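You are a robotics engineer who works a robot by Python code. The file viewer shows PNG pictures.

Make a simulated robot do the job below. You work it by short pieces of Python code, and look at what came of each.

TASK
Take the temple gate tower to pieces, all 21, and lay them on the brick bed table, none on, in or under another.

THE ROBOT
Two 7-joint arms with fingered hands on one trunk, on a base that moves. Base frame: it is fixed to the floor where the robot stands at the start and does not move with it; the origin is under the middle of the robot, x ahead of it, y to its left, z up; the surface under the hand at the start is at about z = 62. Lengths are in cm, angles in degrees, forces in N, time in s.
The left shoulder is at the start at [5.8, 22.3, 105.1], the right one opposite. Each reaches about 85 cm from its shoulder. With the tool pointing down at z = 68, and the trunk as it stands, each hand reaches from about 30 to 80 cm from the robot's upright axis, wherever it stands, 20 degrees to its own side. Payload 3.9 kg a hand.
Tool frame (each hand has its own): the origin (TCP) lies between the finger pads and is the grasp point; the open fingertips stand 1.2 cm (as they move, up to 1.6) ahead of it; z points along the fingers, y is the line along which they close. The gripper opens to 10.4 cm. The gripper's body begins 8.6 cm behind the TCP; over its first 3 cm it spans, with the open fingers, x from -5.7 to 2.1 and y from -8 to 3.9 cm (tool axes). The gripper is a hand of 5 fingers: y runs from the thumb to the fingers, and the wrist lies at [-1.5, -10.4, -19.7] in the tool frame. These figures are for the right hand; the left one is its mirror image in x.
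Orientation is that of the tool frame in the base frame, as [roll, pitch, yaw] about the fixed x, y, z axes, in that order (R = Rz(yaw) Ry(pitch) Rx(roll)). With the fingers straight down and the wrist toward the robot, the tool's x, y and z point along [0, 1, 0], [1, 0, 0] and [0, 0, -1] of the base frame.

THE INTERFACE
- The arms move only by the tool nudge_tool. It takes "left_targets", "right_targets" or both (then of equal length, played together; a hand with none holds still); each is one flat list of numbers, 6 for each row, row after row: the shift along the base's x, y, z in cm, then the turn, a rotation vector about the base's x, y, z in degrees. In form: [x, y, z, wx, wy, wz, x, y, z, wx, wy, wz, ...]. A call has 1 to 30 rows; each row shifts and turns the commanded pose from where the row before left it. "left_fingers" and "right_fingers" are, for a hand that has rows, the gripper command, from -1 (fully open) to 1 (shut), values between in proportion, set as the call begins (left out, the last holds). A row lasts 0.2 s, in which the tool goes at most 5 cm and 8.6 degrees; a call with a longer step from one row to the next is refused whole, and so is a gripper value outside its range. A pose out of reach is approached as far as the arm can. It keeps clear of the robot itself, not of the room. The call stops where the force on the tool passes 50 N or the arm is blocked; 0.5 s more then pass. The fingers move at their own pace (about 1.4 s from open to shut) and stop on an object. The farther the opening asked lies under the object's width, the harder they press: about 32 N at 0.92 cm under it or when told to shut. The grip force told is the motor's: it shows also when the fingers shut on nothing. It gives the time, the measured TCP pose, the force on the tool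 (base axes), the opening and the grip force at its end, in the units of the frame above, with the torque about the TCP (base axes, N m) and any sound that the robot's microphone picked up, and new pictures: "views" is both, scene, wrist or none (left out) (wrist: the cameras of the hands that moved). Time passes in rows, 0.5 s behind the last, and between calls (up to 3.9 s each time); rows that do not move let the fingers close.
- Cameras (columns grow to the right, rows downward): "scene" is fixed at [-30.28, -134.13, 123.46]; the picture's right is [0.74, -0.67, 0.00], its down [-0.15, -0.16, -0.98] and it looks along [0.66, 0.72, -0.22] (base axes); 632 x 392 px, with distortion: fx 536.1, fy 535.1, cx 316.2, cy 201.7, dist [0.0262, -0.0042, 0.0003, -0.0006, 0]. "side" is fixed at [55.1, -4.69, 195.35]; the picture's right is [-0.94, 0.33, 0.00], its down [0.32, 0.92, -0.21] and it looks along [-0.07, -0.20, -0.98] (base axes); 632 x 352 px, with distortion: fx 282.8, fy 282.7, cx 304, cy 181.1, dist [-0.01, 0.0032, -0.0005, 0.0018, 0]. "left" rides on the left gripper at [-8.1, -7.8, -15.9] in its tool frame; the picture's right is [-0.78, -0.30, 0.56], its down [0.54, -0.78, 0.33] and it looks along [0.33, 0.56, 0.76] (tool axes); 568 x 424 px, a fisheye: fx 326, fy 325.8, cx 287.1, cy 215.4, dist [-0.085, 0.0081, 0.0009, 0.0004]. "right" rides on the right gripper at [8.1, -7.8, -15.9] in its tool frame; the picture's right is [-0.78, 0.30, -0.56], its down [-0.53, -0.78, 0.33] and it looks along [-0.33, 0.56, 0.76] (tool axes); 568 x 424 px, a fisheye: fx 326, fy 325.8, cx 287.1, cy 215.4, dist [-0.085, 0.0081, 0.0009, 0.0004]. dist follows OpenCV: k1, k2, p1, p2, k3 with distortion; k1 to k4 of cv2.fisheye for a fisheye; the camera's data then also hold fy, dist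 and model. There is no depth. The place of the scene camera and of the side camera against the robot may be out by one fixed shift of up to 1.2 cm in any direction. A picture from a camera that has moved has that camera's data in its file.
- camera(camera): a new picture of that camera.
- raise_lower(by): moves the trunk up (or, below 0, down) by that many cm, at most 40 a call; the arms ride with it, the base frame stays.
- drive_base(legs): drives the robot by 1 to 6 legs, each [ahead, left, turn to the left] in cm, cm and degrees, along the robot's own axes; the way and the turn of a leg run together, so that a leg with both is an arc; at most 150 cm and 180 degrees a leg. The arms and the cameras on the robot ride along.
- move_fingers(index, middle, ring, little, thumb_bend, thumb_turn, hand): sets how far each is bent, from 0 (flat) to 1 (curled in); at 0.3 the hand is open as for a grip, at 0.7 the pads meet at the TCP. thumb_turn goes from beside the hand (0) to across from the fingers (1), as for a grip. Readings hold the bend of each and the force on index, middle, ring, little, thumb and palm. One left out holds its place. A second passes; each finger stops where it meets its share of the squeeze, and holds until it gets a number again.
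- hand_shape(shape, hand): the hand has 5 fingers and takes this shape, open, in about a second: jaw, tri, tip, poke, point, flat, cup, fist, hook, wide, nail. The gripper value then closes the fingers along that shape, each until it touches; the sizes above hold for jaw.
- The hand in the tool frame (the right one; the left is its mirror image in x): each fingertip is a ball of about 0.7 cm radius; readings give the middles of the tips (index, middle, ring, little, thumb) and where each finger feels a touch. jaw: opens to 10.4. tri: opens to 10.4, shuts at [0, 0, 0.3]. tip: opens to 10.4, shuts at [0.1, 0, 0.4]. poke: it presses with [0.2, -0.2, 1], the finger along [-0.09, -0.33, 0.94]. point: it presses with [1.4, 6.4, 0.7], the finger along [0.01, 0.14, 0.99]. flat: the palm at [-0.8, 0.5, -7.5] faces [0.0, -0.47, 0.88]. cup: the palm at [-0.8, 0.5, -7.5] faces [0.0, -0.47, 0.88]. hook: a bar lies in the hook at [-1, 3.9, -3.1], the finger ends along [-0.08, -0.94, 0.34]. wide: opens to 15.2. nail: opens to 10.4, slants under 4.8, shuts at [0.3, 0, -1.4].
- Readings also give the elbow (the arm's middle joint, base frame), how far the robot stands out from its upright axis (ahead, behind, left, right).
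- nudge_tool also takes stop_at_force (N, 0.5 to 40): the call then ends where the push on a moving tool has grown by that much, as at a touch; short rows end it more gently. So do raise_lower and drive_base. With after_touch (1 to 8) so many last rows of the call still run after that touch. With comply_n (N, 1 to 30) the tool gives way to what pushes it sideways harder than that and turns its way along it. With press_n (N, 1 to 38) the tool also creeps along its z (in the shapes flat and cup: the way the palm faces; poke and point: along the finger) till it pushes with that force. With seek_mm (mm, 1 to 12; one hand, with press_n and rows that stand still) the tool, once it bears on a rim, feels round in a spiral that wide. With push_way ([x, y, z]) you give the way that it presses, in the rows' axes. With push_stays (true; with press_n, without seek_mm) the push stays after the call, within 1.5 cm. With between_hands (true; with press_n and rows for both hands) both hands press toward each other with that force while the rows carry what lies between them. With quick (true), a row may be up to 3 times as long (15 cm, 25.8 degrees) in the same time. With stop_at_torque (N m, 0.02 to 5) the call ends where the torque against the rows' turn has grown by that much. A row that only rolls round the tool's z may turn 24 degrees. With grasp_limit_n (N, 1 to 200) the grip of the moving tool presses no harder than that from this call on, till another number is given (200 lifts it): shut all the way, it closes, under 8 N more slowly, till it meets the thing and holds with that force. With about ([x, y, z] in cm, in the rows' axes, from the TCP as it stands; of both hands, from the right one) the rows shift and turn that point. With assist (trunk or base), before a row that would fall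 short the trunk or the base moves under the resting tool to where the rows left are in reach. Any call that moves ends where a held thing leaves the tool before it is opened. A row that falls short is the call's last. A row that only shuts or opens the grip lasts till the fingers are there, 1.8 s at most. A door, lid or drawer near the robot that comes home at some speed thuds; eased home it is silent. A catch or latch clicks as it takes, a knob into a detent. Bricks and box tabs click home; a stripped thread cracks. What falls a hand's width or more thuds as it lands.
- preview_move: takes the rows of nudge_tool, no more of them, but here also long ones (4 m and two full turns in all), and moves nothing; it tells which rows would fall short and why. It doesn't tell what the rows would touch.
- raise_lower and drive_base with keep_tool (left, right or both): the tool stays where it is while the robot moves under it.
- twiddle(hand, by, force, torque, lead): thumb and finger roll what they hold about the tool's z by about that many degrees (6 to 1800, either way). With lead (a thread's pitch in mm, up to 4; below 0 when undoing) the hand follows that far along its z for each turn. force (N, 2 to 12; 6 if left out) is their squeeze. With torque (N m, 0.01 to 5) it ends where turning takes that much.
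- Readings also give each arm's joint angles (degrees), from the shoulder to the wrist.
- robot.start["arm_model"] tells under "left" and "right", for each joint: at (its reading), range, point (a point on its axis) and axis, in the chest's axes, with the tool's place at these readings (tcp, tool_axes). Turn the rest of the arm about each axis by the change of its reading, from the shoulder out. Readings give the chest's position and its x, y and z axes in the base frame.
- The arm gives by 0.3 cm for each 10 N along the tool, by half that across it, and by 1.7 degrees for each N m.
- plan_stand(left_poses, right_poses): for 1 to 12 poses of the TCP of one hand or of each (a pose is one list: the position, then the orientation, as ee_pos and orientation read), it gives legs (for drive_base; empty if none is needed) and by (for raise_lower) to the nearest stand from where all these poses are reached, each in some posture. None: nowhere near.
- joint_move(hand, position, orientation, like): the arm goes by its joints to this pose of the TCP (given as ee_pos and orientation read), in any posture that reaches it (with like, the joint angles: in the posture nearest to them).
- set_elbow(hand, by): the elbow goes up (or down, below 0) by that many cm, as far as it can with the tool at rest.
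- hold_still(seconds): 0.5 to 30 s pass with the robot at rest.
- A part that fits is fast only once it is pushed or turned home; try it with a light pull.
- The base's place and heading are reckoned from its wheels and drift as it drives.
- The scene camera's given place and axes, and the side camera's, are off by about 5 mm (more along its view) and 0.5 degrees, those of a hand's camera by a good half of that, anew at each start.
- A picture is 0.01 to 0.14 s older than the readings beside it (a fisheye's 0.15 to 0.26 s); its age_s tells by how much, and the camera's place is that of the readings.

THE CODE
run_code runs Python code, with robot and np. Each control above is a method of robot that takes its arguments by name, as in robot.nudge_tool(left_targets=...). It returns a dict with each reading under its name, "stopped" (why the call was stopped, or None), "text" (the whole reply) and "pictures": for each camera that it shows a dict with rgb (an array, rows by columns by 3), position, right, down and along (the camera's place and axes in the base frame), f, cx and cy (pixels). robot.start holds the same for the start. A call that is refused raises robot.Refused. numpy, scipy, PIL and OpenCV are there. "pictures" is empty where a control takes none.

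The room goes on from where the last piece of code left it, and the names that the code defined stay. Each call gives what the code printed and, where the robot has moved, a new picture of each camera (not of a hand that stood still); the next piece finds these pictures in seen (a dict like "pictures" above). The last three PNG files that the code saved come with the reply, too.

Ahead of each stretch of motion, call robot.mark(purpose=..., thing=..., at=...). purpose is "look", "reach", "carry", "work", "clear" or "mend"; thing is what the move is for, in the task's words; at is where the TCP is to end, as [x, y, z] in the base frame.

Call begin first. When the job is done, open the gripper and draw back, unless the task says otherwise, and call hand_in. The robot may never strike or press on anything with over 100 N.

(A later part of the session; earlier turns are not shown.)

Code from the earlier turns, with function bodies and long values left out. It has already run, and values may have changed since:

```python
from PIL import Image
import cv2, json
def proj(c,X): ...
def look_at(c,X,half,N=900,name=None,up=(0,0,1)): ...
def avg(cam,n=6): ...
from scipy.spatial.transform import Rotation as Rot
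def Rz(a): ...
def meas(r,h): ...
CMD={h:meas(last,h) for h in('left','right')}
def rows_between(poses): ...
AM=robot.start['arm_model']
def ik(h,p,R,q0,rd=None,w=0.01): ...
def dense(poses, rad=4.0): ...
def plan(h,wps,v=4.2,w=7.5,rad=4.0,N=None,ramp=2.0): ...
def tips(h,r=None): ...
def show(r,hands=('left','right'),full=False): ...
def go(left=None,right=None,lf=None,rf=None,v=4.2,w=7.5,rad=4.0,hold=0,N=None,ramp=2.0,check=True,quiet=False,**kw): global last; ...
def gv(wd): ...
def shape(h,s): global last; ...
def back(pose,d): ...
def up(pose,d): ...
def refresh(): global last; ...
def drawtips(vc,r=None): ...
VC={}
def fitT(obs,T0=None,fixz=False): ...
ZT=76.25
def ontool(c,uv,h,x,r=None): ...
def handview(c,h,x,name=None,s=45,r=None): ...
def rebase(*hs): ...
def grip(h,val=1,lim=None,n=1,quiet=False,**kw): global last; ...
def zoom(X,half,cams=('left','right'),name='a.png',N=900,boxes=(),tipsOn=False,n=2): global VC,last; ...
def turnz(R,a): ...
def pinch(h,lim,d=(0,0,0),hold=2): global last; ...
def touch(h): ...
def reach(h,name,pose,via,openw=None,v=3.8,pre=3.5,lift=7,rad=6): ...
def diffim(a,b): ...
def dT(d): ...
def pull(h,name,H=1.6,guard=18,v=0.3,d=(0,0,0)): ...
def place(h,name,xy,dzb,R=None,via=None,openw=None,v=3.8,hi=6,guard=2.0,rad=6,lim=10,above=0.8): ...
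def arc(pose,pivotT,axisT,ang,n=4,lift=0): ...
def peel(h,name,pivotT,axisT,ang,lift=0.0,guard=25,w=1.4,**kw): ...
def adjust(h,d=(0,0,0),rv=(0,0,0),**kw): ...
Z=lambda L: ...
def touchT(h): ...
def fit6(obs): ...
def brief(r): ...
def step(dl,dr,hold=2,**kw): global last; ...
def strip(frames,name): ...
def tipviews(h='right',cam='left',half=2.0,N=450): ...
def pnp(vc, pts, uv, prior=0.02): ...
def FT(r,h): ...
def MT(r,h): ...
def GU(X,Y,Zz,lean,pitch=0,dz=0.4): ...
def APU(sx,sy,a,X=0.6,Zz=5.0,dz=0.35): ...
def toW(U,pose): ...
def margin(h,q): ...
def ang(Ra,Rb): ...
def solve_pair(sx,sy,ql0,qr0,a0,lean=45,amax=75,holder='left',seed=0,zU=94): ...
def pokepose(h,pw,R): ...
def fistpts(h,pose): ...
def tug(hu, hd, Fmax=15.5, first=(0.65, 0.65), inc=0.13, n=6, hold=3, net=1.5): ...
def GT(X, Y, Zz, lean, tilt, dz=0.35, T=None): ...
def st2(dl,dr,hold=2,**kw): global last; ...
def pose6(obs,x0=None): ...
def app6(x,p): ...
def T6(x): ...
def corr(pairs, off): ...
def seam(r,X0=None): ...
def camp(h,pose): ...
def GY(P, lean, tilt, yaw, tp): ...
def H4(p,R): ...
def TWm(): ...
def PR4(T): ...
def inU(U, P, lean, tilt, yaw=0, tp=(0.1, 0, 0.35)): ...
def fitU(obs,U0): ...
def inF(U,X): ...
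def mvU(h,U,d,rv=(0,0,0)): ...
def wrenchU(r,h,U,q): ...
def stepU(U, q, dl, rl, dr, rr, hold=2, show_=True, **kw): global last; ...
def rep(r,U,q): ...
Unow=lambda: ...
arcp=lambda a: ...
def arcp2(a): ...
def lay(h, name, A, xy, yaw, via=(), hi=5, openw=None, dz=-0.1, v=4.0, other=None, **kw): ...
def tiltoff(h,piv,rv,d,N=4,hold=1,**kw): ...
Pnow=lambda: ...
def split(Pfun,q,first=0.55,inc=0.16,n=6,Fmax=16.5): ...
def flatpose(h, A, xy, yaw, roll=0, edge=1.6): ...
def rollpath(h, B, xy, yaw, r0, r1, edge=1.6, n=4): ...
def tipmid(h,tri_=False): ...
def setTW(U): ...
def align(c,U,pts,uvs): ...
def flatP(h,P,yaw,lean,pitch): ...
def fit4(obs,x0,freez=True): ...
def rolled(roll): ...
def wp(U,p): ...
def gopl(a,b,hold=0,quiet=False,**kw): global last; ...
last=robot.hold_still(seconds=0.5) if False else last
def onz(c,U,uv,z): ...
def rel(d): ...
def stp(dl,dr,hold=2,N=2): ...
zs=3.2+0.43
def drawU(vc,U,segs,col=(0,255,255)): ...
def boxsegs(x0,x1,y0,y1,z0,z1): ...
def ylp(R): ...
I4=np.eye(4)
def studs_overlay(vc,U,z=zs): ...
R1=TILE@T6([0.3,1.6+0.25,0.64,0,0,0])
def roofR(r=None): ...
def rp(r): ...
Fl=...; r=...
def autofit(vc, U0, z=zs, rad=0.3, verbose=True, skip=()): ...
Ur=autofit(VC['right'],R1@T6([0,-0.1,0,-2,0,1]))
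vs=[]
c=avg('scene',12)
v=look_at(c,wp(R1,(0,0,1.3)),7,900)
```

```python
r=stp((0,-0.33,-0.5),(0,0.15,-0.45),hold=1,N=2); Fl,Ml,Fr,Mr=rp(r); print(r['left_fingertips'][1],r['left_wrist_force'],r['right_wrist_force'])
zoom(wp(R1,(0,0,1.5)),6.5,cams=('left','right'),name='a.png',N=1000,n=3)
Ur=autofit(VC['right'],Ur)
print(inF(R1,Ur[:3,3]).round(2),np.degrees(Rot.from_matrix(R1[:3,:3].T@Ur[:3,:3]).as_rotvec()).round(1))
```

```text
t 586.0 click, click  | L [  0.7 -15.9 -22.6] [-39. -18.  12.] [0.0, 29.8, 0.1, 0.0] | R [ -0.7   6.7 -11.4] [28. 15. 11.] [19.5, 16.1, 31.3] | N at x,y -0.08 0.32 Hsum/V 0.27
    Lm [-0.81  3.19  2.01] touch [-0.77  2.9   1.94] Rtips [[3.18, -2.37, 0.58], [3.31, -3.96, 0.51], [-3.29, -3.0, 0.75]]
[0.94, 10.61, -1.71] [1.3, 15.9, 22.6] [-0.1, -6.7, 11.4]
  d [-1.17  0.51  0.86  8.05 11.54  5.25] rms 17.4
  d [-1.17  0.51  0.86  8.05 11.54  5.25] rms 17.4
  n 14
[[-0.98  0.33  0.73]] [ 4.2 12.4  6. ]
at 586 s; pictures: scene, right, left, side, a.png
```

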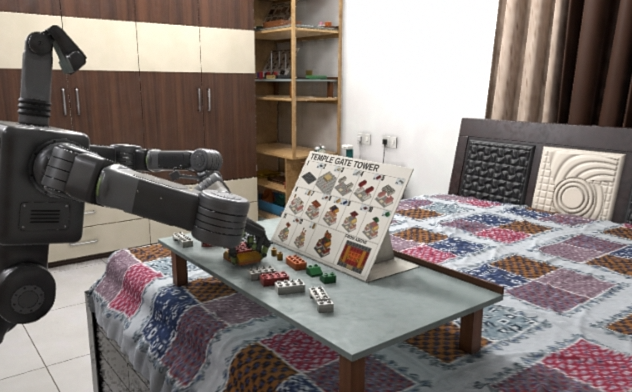

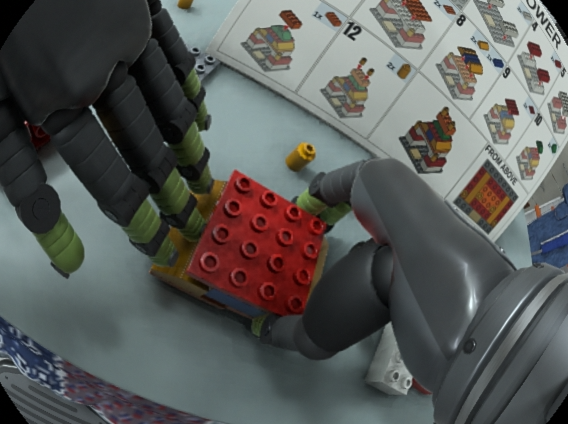

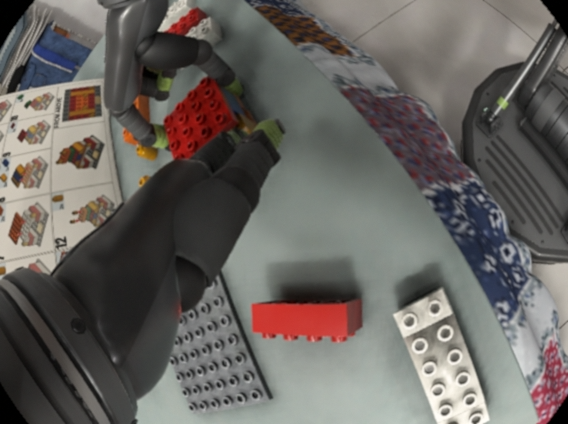

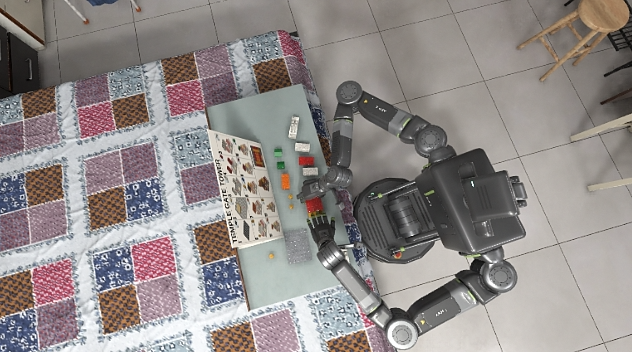

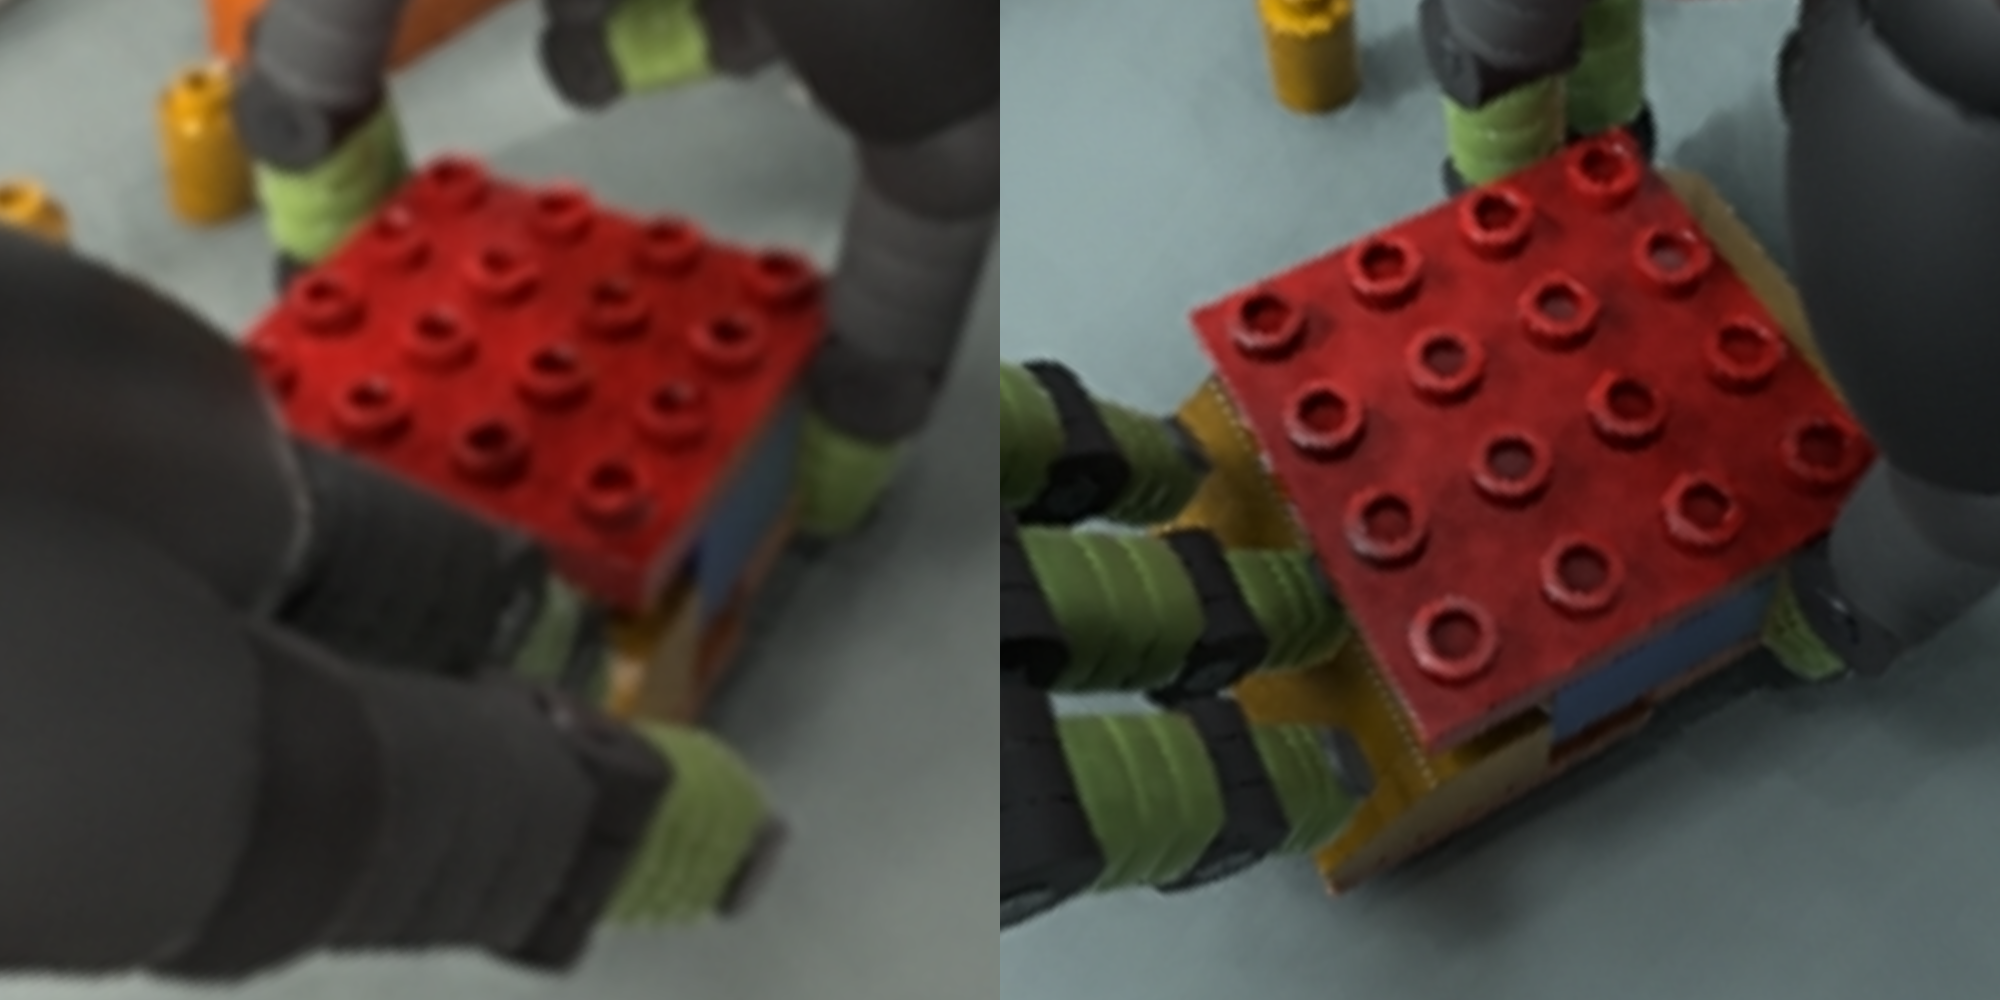

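```python
L0=CMD['left']; R0_=CMD['right']
robot.mark(purpose='clear',thing='left orange plate with yellow slope',at=[float(x) for x in L0[0]+dT([0,4,3.5])])
wl=[(L0[0]+dT([0,1.2,0.9]),L0[1]),(L0[0]+dT([0,2.4,1.7]),L0[1]),(L0[0]+dT([0,4.0,3.6]),L0[1])]
wr=[(R0_[0]+dT([0,-0.35,0.35]),R0_[1]),(R0_[0]+dT([0,-0.6,0.45]),R0_[1]),(R0_[0]+dT([0,-1.7,0.45]),R0_[1])]
a=plan('left',wl,v=1.0,rad=0.5,N=8); n=len(a)-1
# the right waits for the left to unload, then slides
b=[]
for k in range(n+1):
    s=k/n; u=min(1,s/0.45); u=u*u*(3-2*u); w_=np.clip((s-0.4)/0.6,0,1); w_=w_*w_*(3-2*w_)
    b.append((R0_[0]+dT(np.array([0,-0.35,0.4])*u+np.array([0,-1.35,0.03])*w_),R0_[1]))
r=gopl(a,b,hold=1); rp(r)
zoom(wp(R1,(0,0,1.5)),8,cams=('left','right'),name='a.png',N=1000,n=3)
```

```text
heard pop, pop
L p [47.78 -0.51 82.14] T [-2.02 17.7   5.89] err [ 0.04  0.09 -0.17] [ 1.7  0.2 -0.3] F [0.0, 0.5, 0.1] M [0.01, 0.01, 0.0] w 0.0 g 0.0 ff [0.1, 0.1, 0.0, 0.1, 0.0, 0.0]
R p [ 46.83 -22.78  77.51] T [-0.15 -4.51  1.26] err [-0.08 -0.02  0.01] [0.2 0.9 0.4] F [0.1, -0.1, -0.2] M [0.02, 0.01, 0.02] w 2.88 g 31.6 ff [36.0, 1.4, 0.0, 0.0, 36.2, 0.0]
t 588.3 pop, pop  | L [ 0.1 -0.5 -0.1] [-0. -1. -0.] [0.1, 0.1, 0.0, 0.1] | R [-0.1  0.1  0.2] [-3. -1. -3.] [36.0, 1.4, 36.2] | N at x,y 22.72 -28.46 Hsum/V -4.09
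    Lm [-1.01  6.9   4.04] touch None Rtips [[1.93, -3.57, 0.4], [0.4, -5.61, 0.73], [-1.77, -4.71, 0.63]]
at 588 s; pictures: scene, right, left, side, a.png
```

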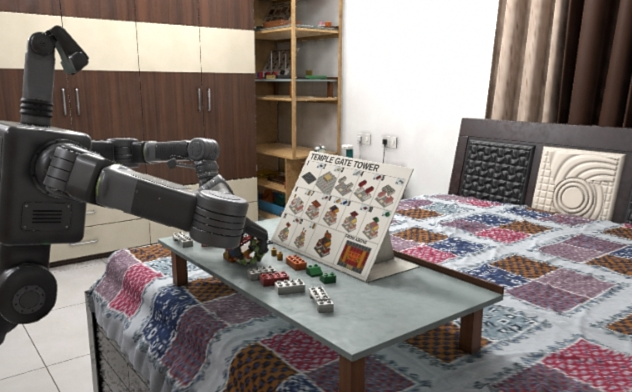

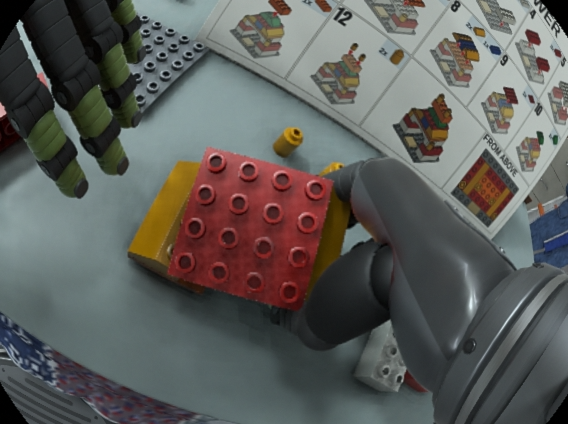

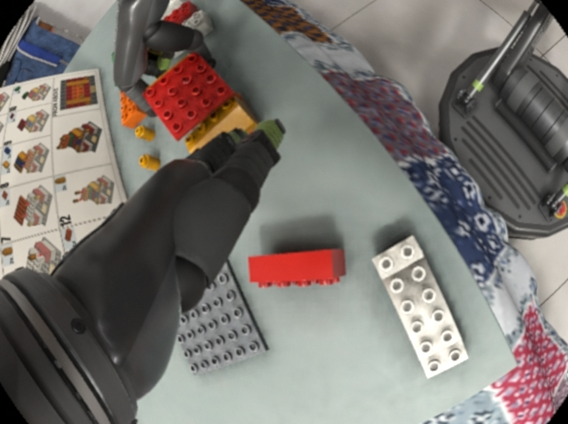

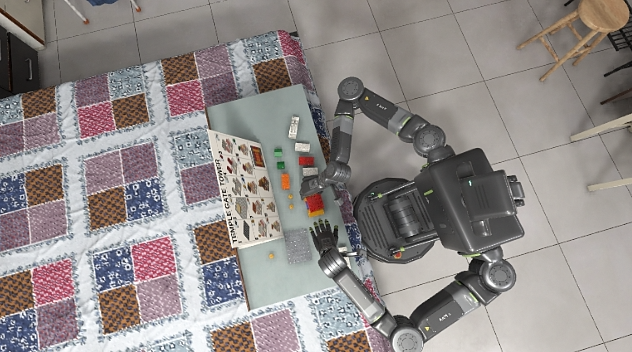

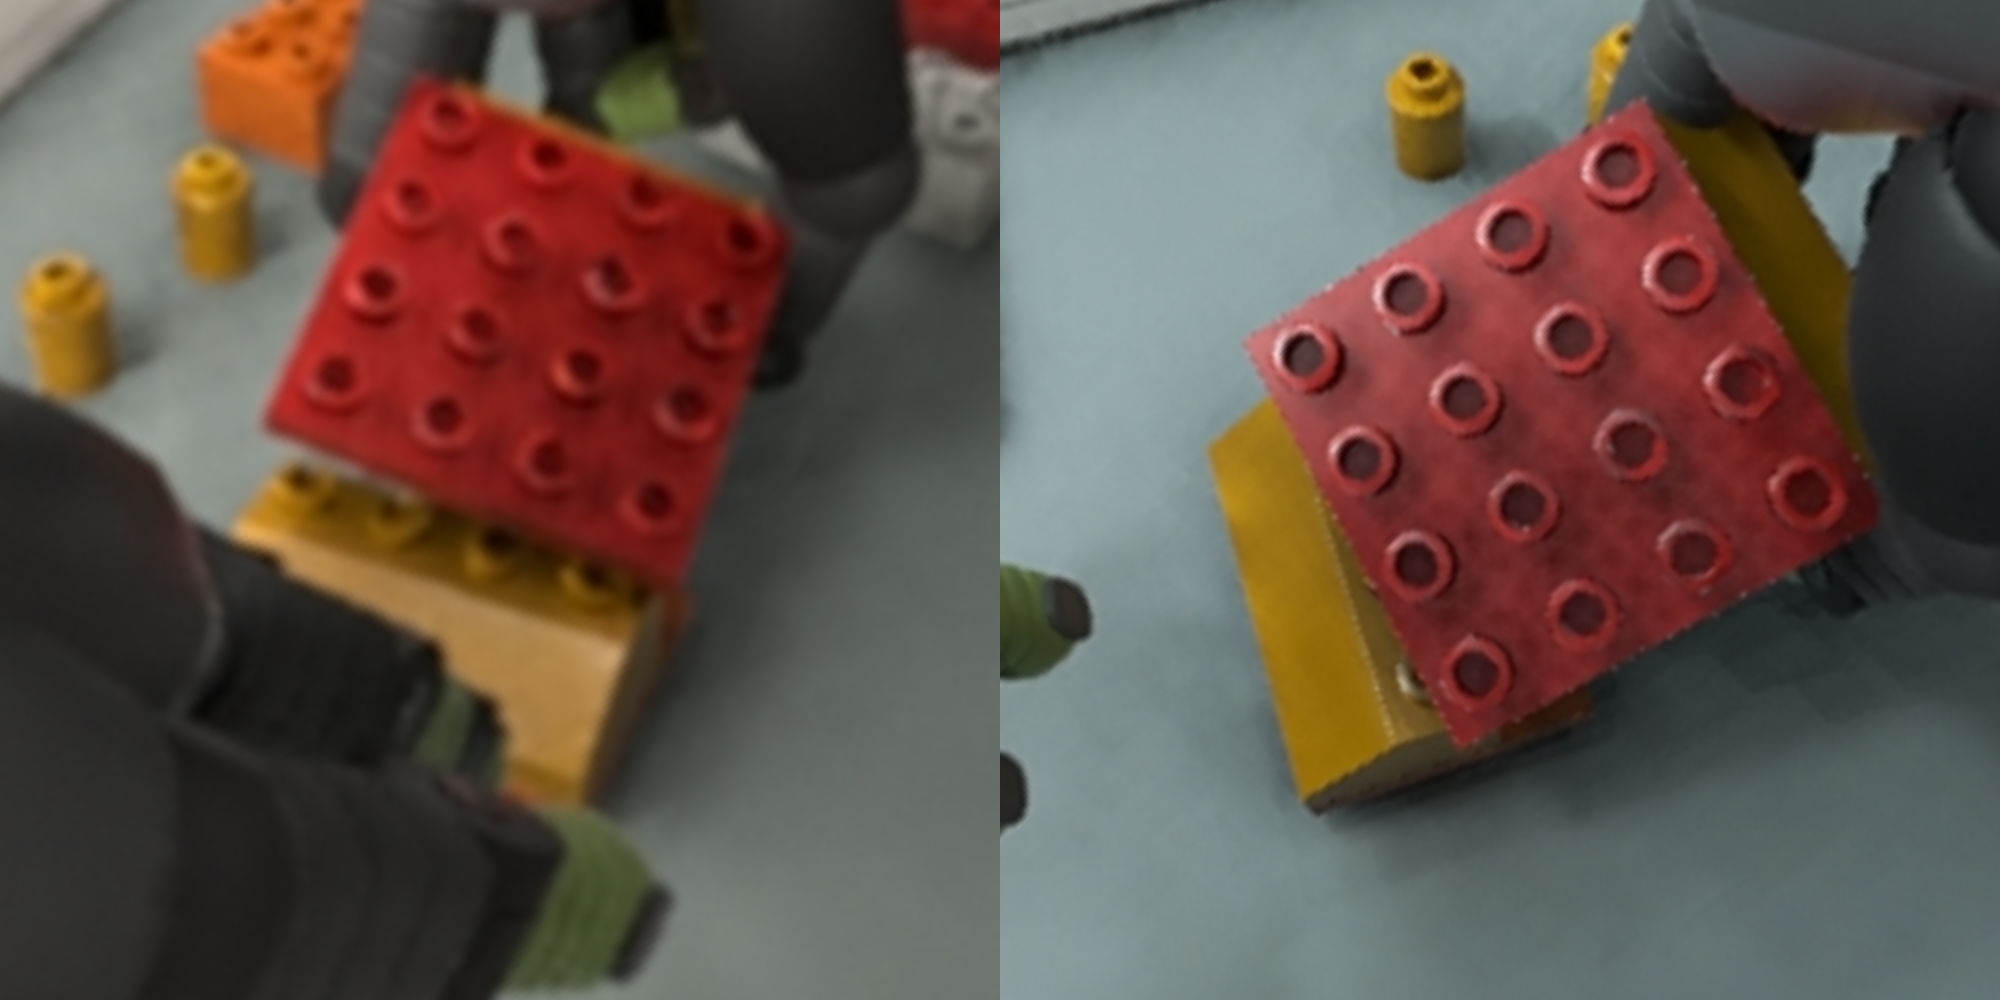

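```python
cr,cl=VC['right'],VC['left']
G={(2.4,2.4):(1307,356),(.8,2.4):(1362,459),(-.8,2.4):(1419,565),(-2.4,2.4):(1477,672),(2.4,.8):(1408,296),(.8,.8):(1465,398),(-.8,.8):(1523,506),(-2.4,.8):(1583,614),(2.4,-.8):(1512,234),(.8,-.8):(1571,338),(-.8,-.8):(1632,444),(-2.4,-.8):(1694,552),(2.4,-2.4):(1620,169),(.8,-2.4):(1680,274),(-.8,-2.4):(1743,381),(-2.4,-2.4):(1807,491)}
obsR=[(cr,(x,y,zs),np.array(uv)-[1000,0]) for (x,y),uv in G.items()]
GL={(2.4,2.4):(337,376),(.8,2.4):(442,416),(-.8,2.4):(548,458),(-2.4,2.4):(654,501),(2.4,.8):(376,284),(.8,.8):(478,326),(-.8,.8):(581,367),(-2.4,.8):(685,408),(2.4,-.8):(413,197),(.8,-.8):(513,238),(-.8,-.8):(613,277),(-2.4,-.8):(715,318),(2.4,-2.4):(449,115),(.8,-2.4):(547,155),(-.8,-2.4):(645,194),(-2.4,-2.4):(743,236)}
obsL=[(cl,(x,y,zs),np.array(uv)) for (x,y),uv in GL.items()]
U0=R1@T6([0,-0.5,1.5,-15,0,0])
Ur=fitU(obsR,U0); Ul=fitU(obsL,U0); Ub=fitU(obsR+obsL,U0)
for U in(Ur,Ul,Ub): print(inF(R1,U[:3,3]).round(2),np.degrees(Rot.from_matrix(R1[:3,:3].T@U[:3,:3]).as_rotvec()).round(1))
print(inF(Ub,tips('right')).round(2).tolist()); print(last['right_touch'],last['right_bend'])
for p in [(0,3.2,2.56),(0,1.6,.64),(0,0,0),(0,-4.8,0)]: print(p,inF(R1,wp(Ub,p)).round(2))
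zoom(wp(R1,(0,-1,2.0)),9,cams=('scene','side'),name='b.png',N=900,n=12)
```

```text
d [  0.48  -0.93  -0.07  -2.97 -19.22   6.25] rms 0.5
  d [  0.58  -0.89   0.54  -2.88 -20.     6.52] rms 0.8
  d [  0.35  -0.99   0.24  -3.18 -17.51   5.96] rms 8.6
[[ 0.48 -1.42  1.67]] [-17.8 -18.3   8.7]
[[ 0.58 -1.22  2.25]] [-17.7 -19.1   9.1]
[[ 0.35 -1.39  1.99]] [-18.1 -16.6   8.2]
[[0.69, -1.69, -2.54], [-1.05, -3.56, -2.35], [-0.58, -7.4, 3.01], [-0.99, -8.62, 3.02], [-2.97, -2.48, -1.54]]
[[1.15, 3.66, -3.82], [-0.46, 3.76, -3.95], None, None, [-0.13, -2.58, -2.38]] [0.61, 0.72, 1.0, 1.0, 0.58, 1.0]
(0, 3.2, 2.56) [[-0.72  2.34  3.28]]
(0, 1.6, 0.64) [[0.01 0.29 2.05]]
(0, 0, 0) [[ 0.35 -1.39  1.99]]
(0, -4.8, 0) [[ 0.8  -5.91  3.55]]
at 588 s; pictures: b.png
```

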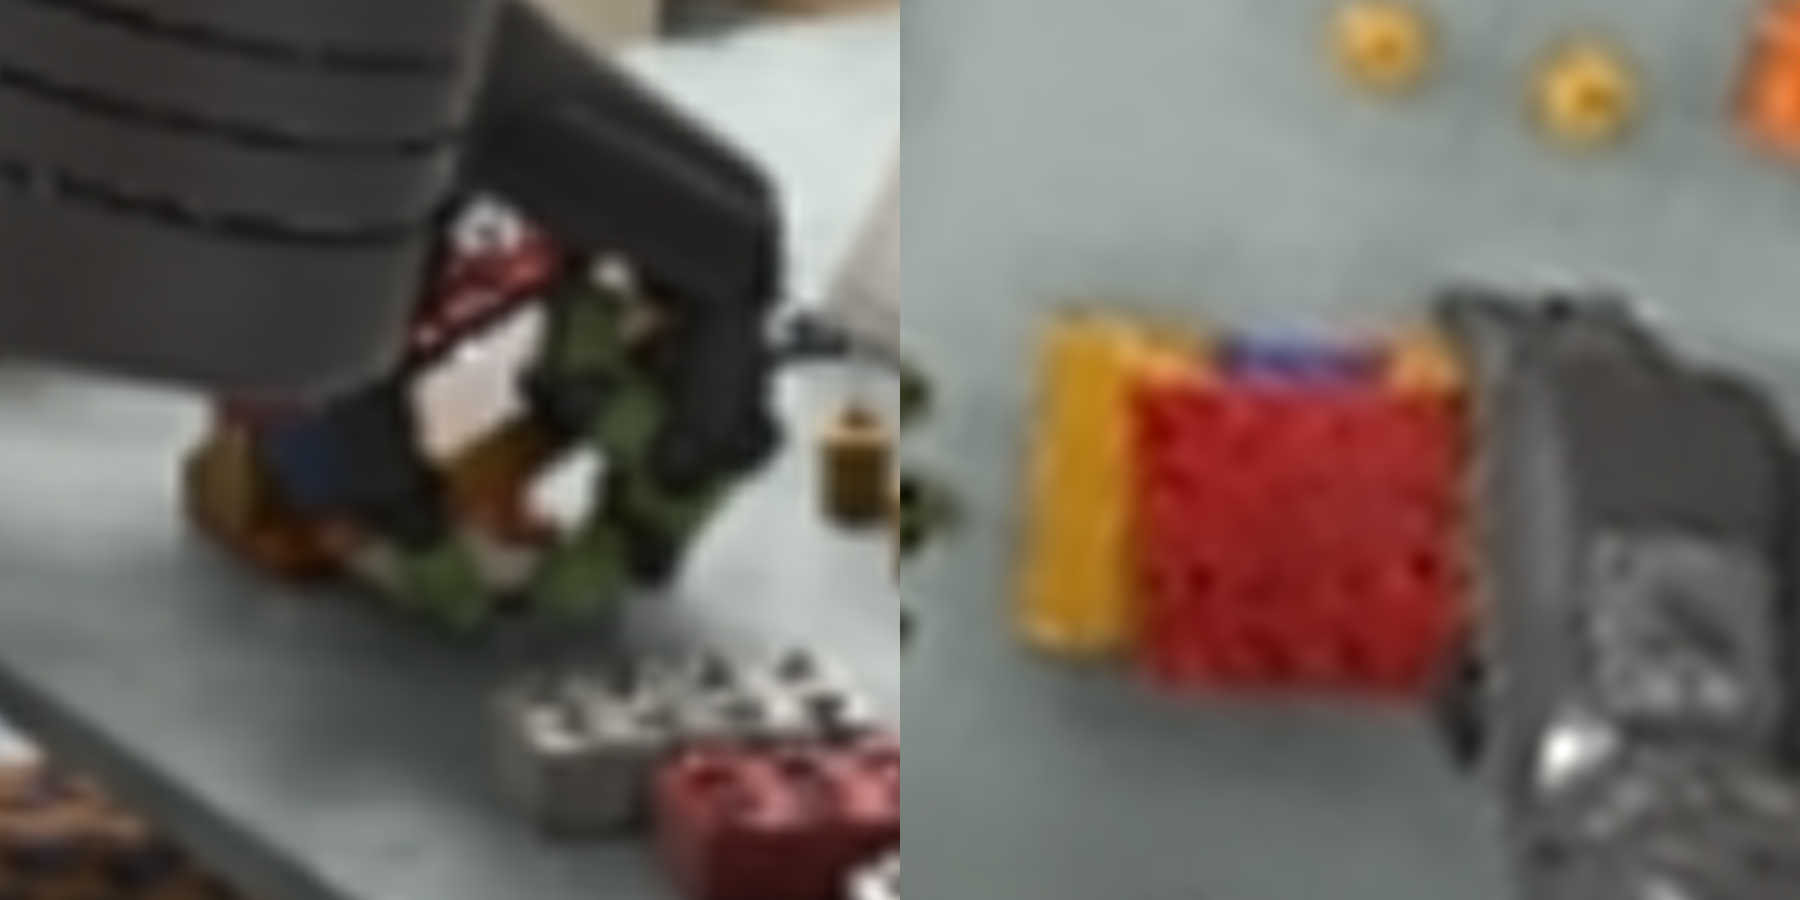

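```python
robot.mark(purpose='mend',thing='rest of the roof: let it down again',at=[float(x) for x in CMD['right'][0]])
ims=[]
for w_ in (3.9,4.6):
    r=grip('right',gv(w_),n=1,quiet=True); print(w_,r['t'],r.get('heard'),r['stopped'],r['right_grip_width'],r['right_finger forces'],r.get('right_touch'))
    zoom(wp(R1,(0,-1,1.5)),8,cams=('left','right'),name='a.png',N=600,n=1); ims.append(np.hstack([VC['left']['rgb'],VC['right']['rgb']]))
Image.fromarray(np.vstack(ims)).save('a.png')
```

```text
3.9 589.9 None None 3.89 [0.1, 0.1, 0.0, 0.1, 0.1, 0.0] None
4.6 591.8 None None 4.52 [0.0, 0.9, 0.0, 0.1, 0.0, 0.1] [None, [-1.31, 3.08, 1.07], None, None, None]
at 592 s; pictures: scene, right, side, a.png
```

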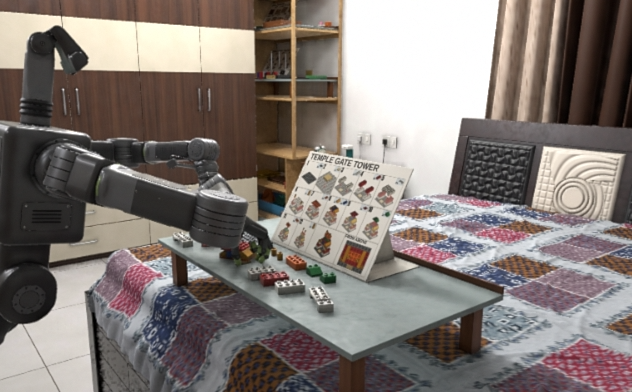

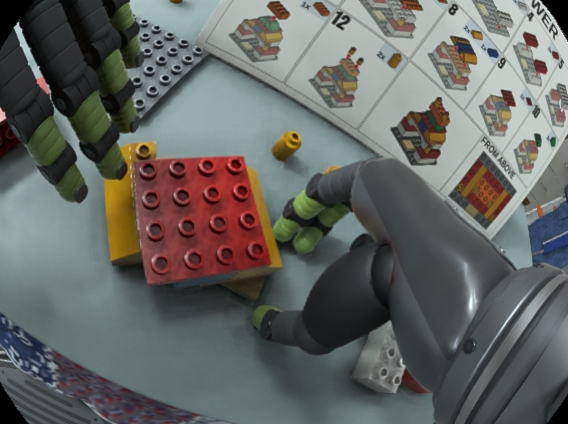

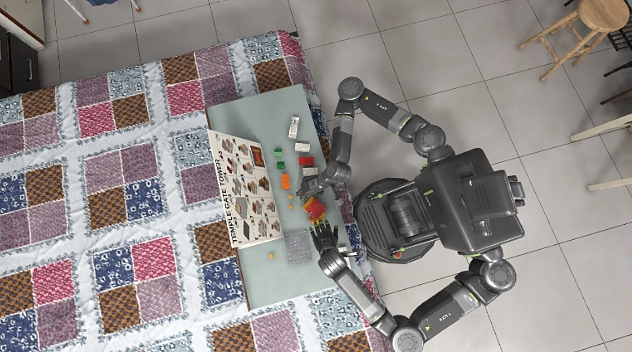

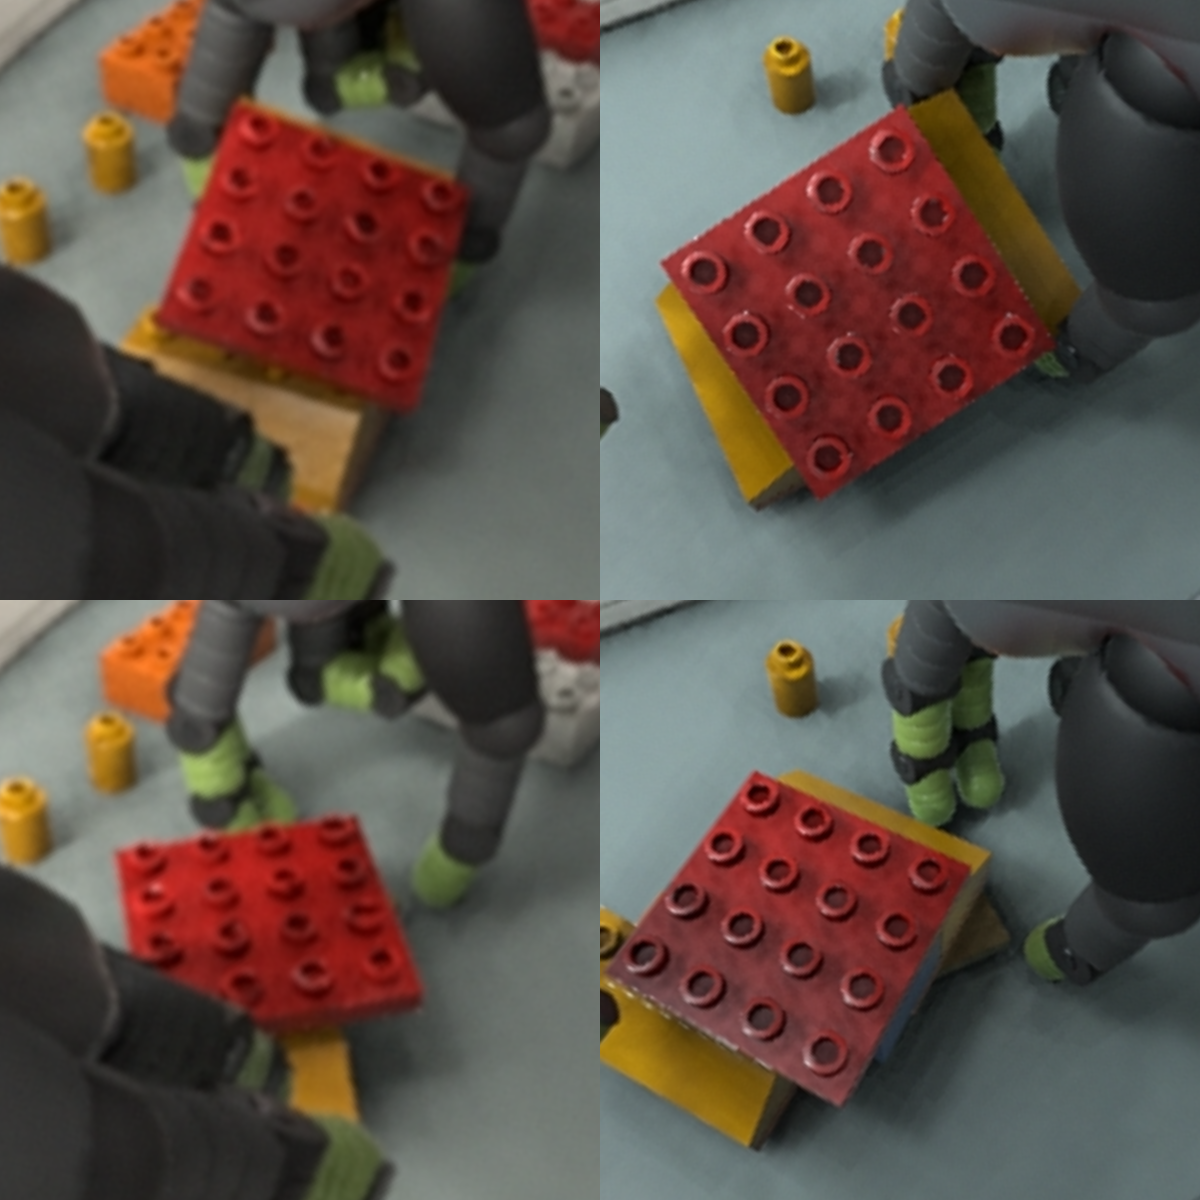

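```python
zoom(wp(R1,(0.5,2,1.0)),8,cams=('left','right'),name='a.png',N=1000,n=5)
zoom(wp(R1,(0.5,2,1.0)),10,cams=('scene','side'),name='b.png',N=900,n=12)
```

```text
at 592 s; pictures: a.png, b.png
```

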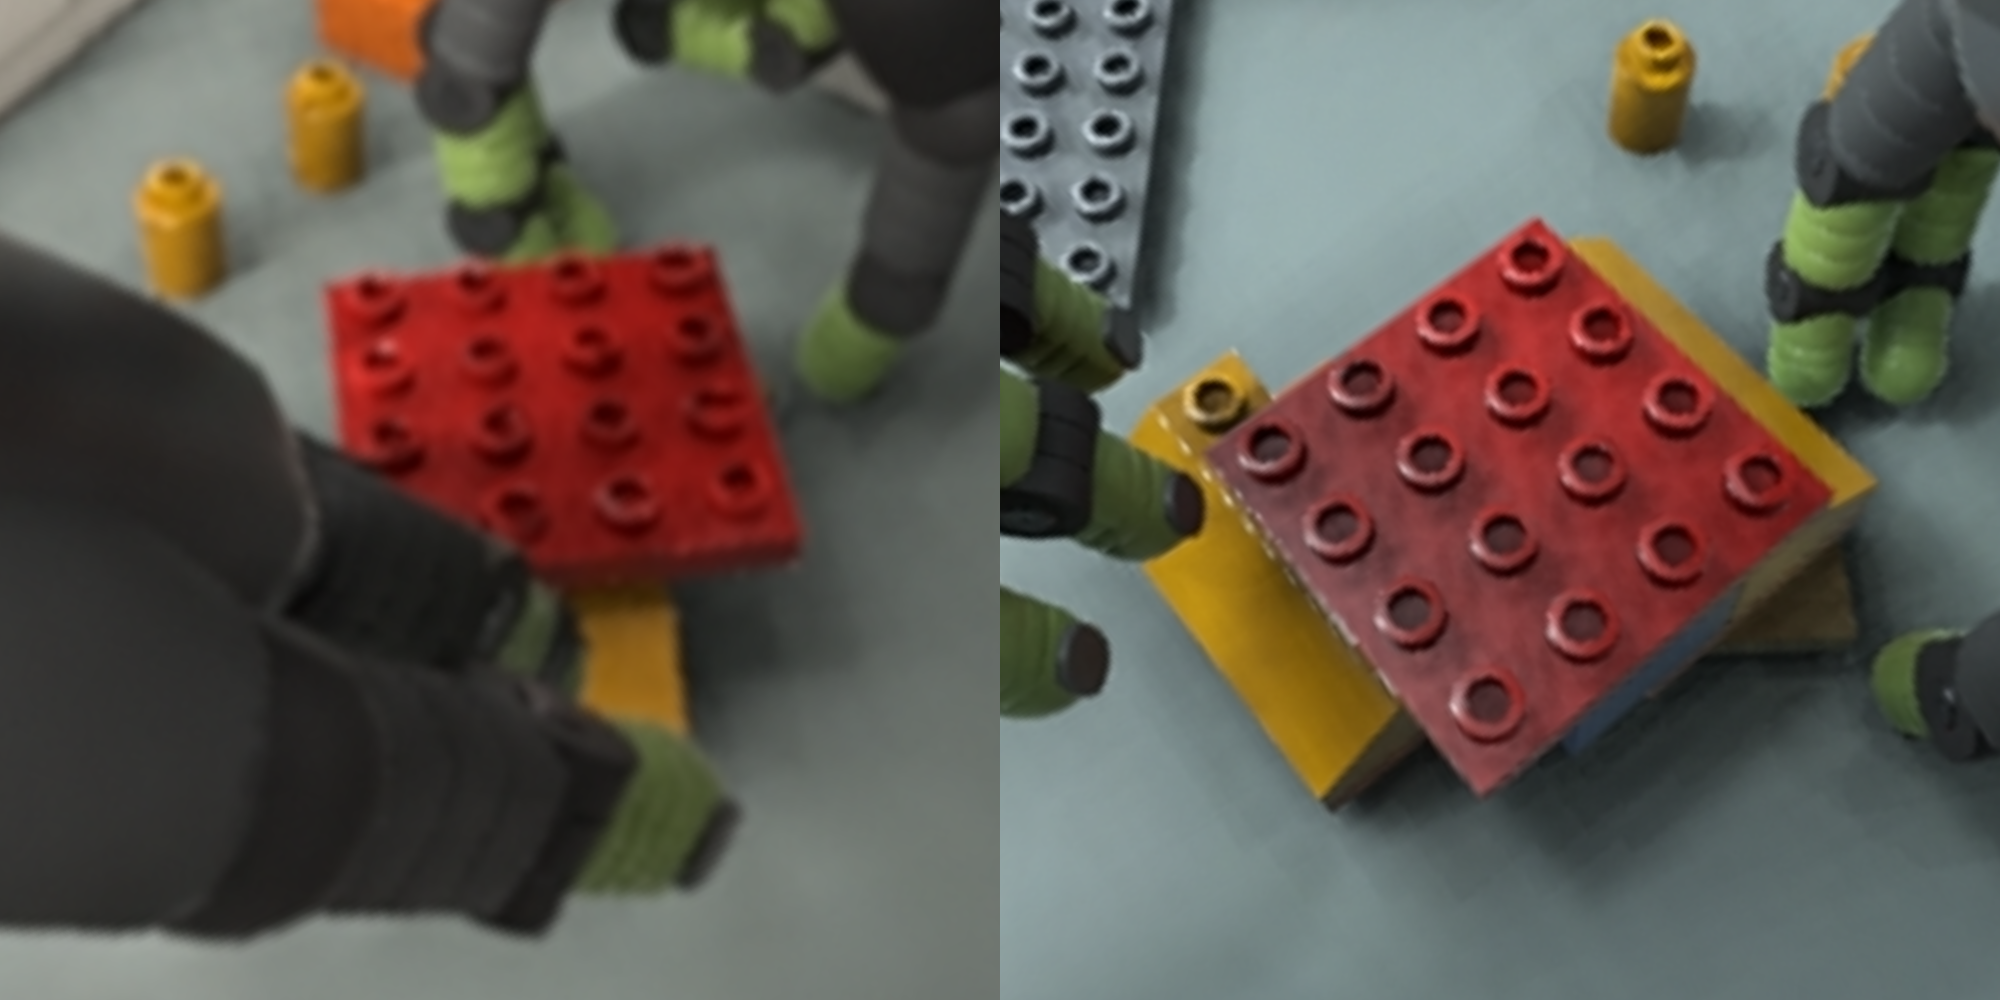

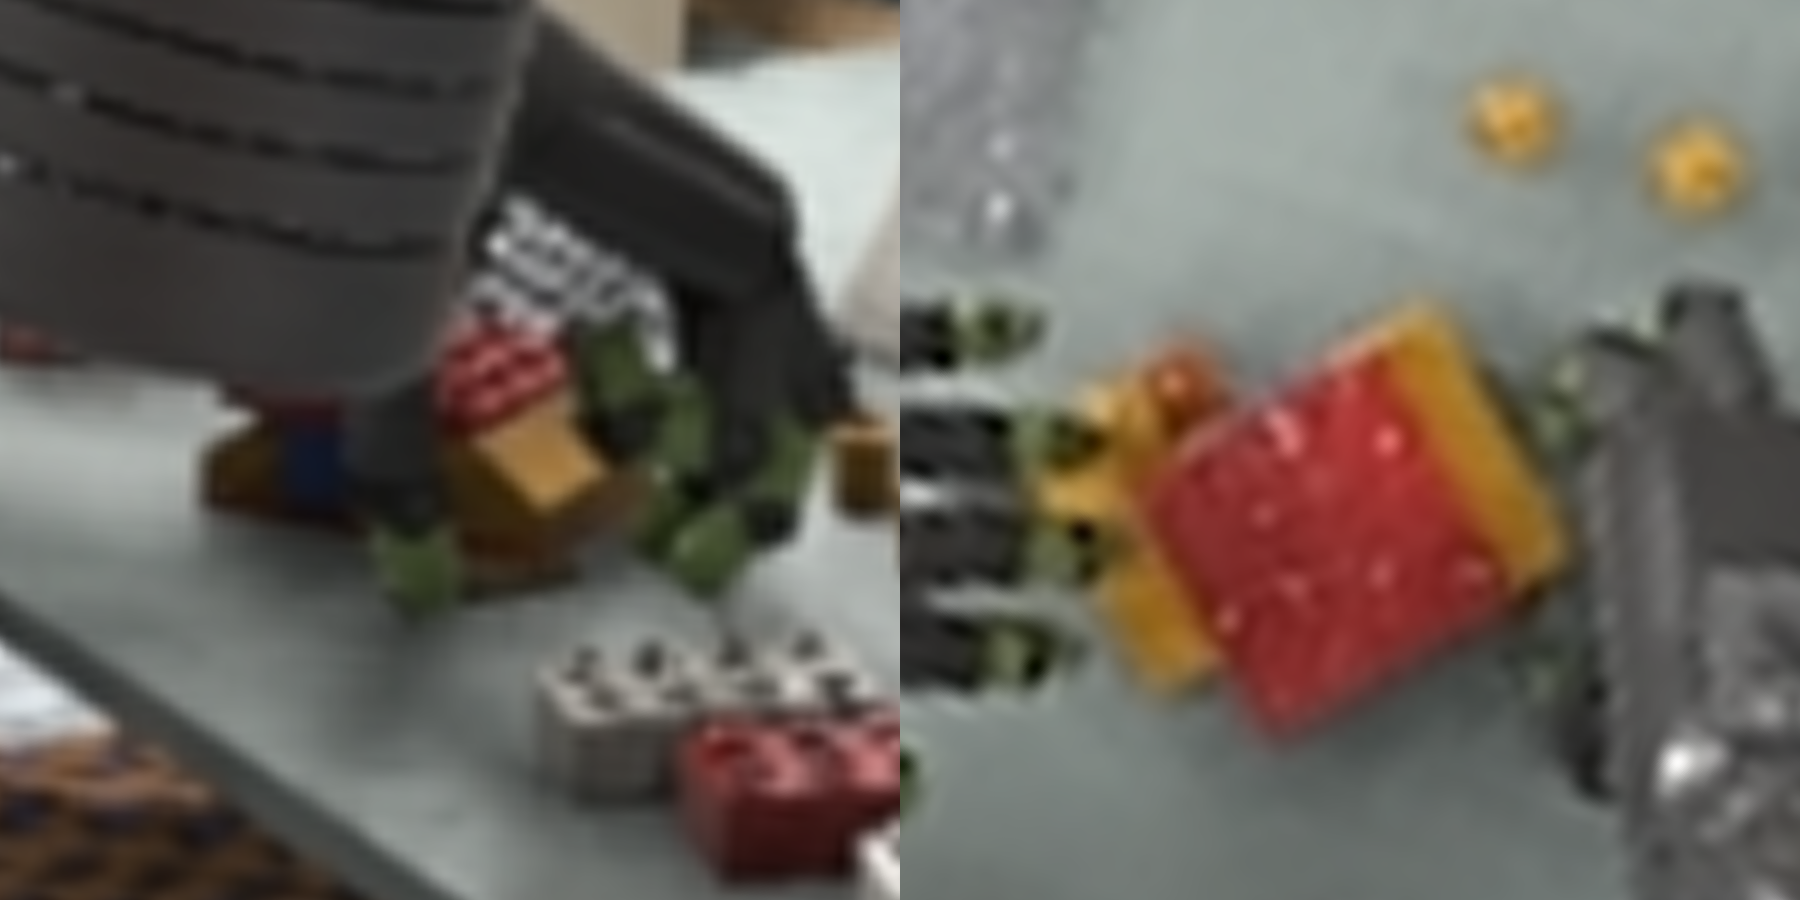

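```python
cr,cl=VC['right'],VC['left']
G={(2.4,2.4):(1271,448),(.8,2.4):(1337,526),(-.8,2.4):(1411,611),(-2.4,2.4):(1487,704),(2.4,.8):(1361,382),(.8,.8):(1430,457),(-.8,.8):(1504,538),(-2.4,.8):(1582,623),(2.4,-.8):(1448,320),(.8,-.8):(1517,391),(-.8,-.8):(1591,467),(-2.4,-.8):(1671,548),(2.4,-2.4):(1531,259),(.8,-2.4):(1600,327),(-.8,-2.4):(1677,400),(-2.4,-2.4):(1758,478)}
obsR=[(cr,(x,y,zs),np.array(uv)-[1000,0]) for (x,y),uv in G.items()]
GL={(-2.4,2.4):(739,480),(-.8,2.4):(628,494),(.8,2.4):(516,508),(-2.4,.8):(717,402),(-.8,.8):(609,415),(.8,.8):(501,425),(2.4,.8):(392,437),(-2.4,-.8):(698,329),(-.8,-.8):(593,341),(.8,-.8):(488,351),(2.4,-.8):(383,360),(-2.4,-2.4):(680,262),(-.8,-2.4):(577,273),(.8,-2.4):(476,282),(2.4,-2.4):(375,291)}
obsL=[(cl,(x,y,zs),np.array(uv)) for (x,y),uv in GL.items()]
U0=R1@T6([0.5,1.5,0,0,0,38])
Ur=fitU(obsR,U0); Ul=fitU(obsL,U0); Ub=fitU(obsR+obsL,U0)
def pu(U): print((U[:3,3]-[0,0,ZT]).round(2),Rot.from_matrix(U[:3,:3]).as_euler('xyz',degrees=True).round(1))
for U in(Ur,Ul,Ub): pu(U)
ou=[(cr,(2.4,2.4,2.99),np.array([214,399])),(cr,(3.2,1.6,2.56),np.array([234,350])),(cr,(-3.2,4.8,1.15),np.array([320,797])),(cr,(-3.2,4.8,0),np.array([335,813])),(cr,(3.2,3.2,2.56),np.array([160,408]))]
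UL=fit4(ou,(50,-16,30,-0.25),False); print(inF(Ur,UL[:3,3]).round(2))
print('tile FR',onz(cr,I4,(853,638),ZT+.45).round(2),onz(cr,I4,(720,642),ZT+.45).round(2),onz(cr,I4,(840,550),ZT+.45).round(2))
print(inF(Ur,tips('right')).round(2).tolist()); print(inF(Ur,tips('left')).round(2).tolist())
print(last['left_joint angles'],last['right_joint angles'],AM['left']['range'])
```

```text
d [-0.27  0.47 -0.19 -2.86  0.89 -1.53] rms 0.7
  d [-0.48  0.66  0.16 -2.1   1.87 -1.74] rms 0.9
  d [-0.49  0.64  0.13 -1.99  2.22 -1.71] rms 2.1
[ 47.76 -16.63   0.45] [-2.9  0.8 29.2]
[ 47.48 -16.57   0.8 ] [-2.1  1.8 29. ]
[ 47.49 -16.6    0.77] [-2.   2.2 29. ]
  fit [ 49.42 -15.57  29.55  -0.25] rms 2.9
[[ 1.98  0.15 -0.67]]
tile FR [ 45.35 -21.7   76.7 ] [ 45.68 -19.55  76.7 ] [ 46.88 -21.96  76.7 ]
[[-0.96, -5.97, 0.14], [-1.88, -7.52, -0.08], [-6.11, -7.18, 5.88], [-7.0, -8.21, 6.33], [-6.24, -3.12, 0.39]]
[[0.98, 6.5, 5.34], [2.29, 4.48, 4.41], [4.56, 3.72, 5.15], [7.26, 3.66, 6.91], [0.54, 10.62, 8.82]]
[91.6, 18.8, -81.6, 88.4, 92.6, -77.9, -29.2] [75.3, 62.7, -78.5, 127.0, -138.3, 74.3, -101.3] [[-66.0, 170.0], [-23.0, 147.0], [-147.0, 147.0], [2.0, 144.0], [-164.0, 164.0], [-115.0, 115.0], [-172.0, 172.0]]
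at 592 s; pictures: none, as the robot has not moved
```

```python
MP=H4(np.array([47.55,-16.6,ZT+0.66]),Rot.from_euler('xyz',[-2.2,1.2,29.1],degrees=True).as_matrix())
UL=H4(np.array([49.25,-15.5,ZT]),Rz(29.5))
PG=inU(MP,(0,-0.05,1.7),14,0,0,tp=(0,0,0.37)); hov=(PG[0]+MP[:3,:3]@np.array([0,0.3,7.0]),PG[1])
PRw=flatP('right',(40,-29,85.5),28,-7,-14)
def mind(a,b): return min(np.linalg.norm(camp('left',x)-camp('right',y)) for x,y in zip(a,b))
def both(wl,wr,N=None,v=4.0,w=7.5,rad=4,dl=0,dr=0,ramp=2.0):
    # plans for both hands; dl, dr: rows that a hand waits before it starts
    a=plan('left',wl,v,w,rad,N,ramp) if wl else [CMD['left']]; b=plan('right',wr,v,w,rad,None,ramp) if wr else [CMD['right']]
    a=[a[0]]*dl+a; b=[b[0]]*dr+b; n=max(len(a),len(b)); a=a+[a[-1]]*(n-len(a)); b=b+[b[-1]]*(n-len(b))
    t=robot.preview_move(left_targets=rows_between(a),right_targets=rows_between(b))['text']
    print('rows',n-1,'cam gap',round(mind(a,b),1),t[:300]); return a,b,'every row is in reach' in t
a,b,ok=both([up(CMD['left'],3),hov],[up(CMD['right'],5),PRw],v=3.0)
if ok and mind(a,b)>9:
    robot.mark(purpose='reach',thing='blue brick of the roof',at=[float(x) for x in PG[0]])
    r=gopl(a,b)
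    shape('left','tri'); shape('right','flat')
    zoom(wp(MP,(0,0,1.5)),8,cams=('left','right'),name='a.png',N=900,n=3,tipsOn=True)
    Image.fromarray(np.hstack([studs_overlay(VC['left'],MP),studs_overlay(VC['right'],MP)])).save('a.png')
```

```text
rows 21 cam gap 17.8 every row is in reach
left fingertips at the last pose, as now bent (base frame): [[56.1, -11.6, 88.1], [56.1, -9.3, 86.9], [54.2, -7.8, 86.7], [51.2, -6.6, 87.3], [53.8, -15.3, 91.2]]
right fingertips at the last pose, as now bent (base frame): [[31.8, -30.9, 85.2], [32.8, -32.4, 84.9], [32.0, -35.
L p [ 47.49 -15.95  85.74] T [-0.36  2.35  9.49] err [ 0.11 -0.04 -0.21] [-1.3  1.2 -0.7] F [0.6, 0.3, -0.4] M [-0.02, 0.01, 0.01] w 0.0 g 0.1 ff [0.1, 0.0, 0.1, 0.0, 0.1, 0.2]
R p [ 30.   -33.26  86.09] T [-15.53 -17.03   9.84] err [-0.04 -0.11 -0.22] [-0.3  0.7  0.3] F [0.2, -0.1, 0.0] M [0.0, -0.03, -0.01] w 4.65 g 0.0 ff [0.0, 0.0, 0.0, 0.0, 0.0, 0.0]
left tri [[-0.9, 5.99, 0.29], [0.83, 5.95, 0.4], [2.5, -0.67, -5.07], [3.69, -0.77, -5.59], [-0.91, -5.13, 0.37]] [0.29, 0.29, 0.93, 0.92, 0.32, 0.89] 9.99
right flat [[1.05, 9.18, -1.98], [-1.0, 10.45, -1.6], [-3.22, 8.89, -1.56], [-5.67, 6.64, -2.73], [4.61, 5.34, -4.45]] [0.05, 0.02, 0.08, 0.17, 0.33, 0.2] 9.61
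at 598 s; pictures: scene, right, left, side, a.png
```

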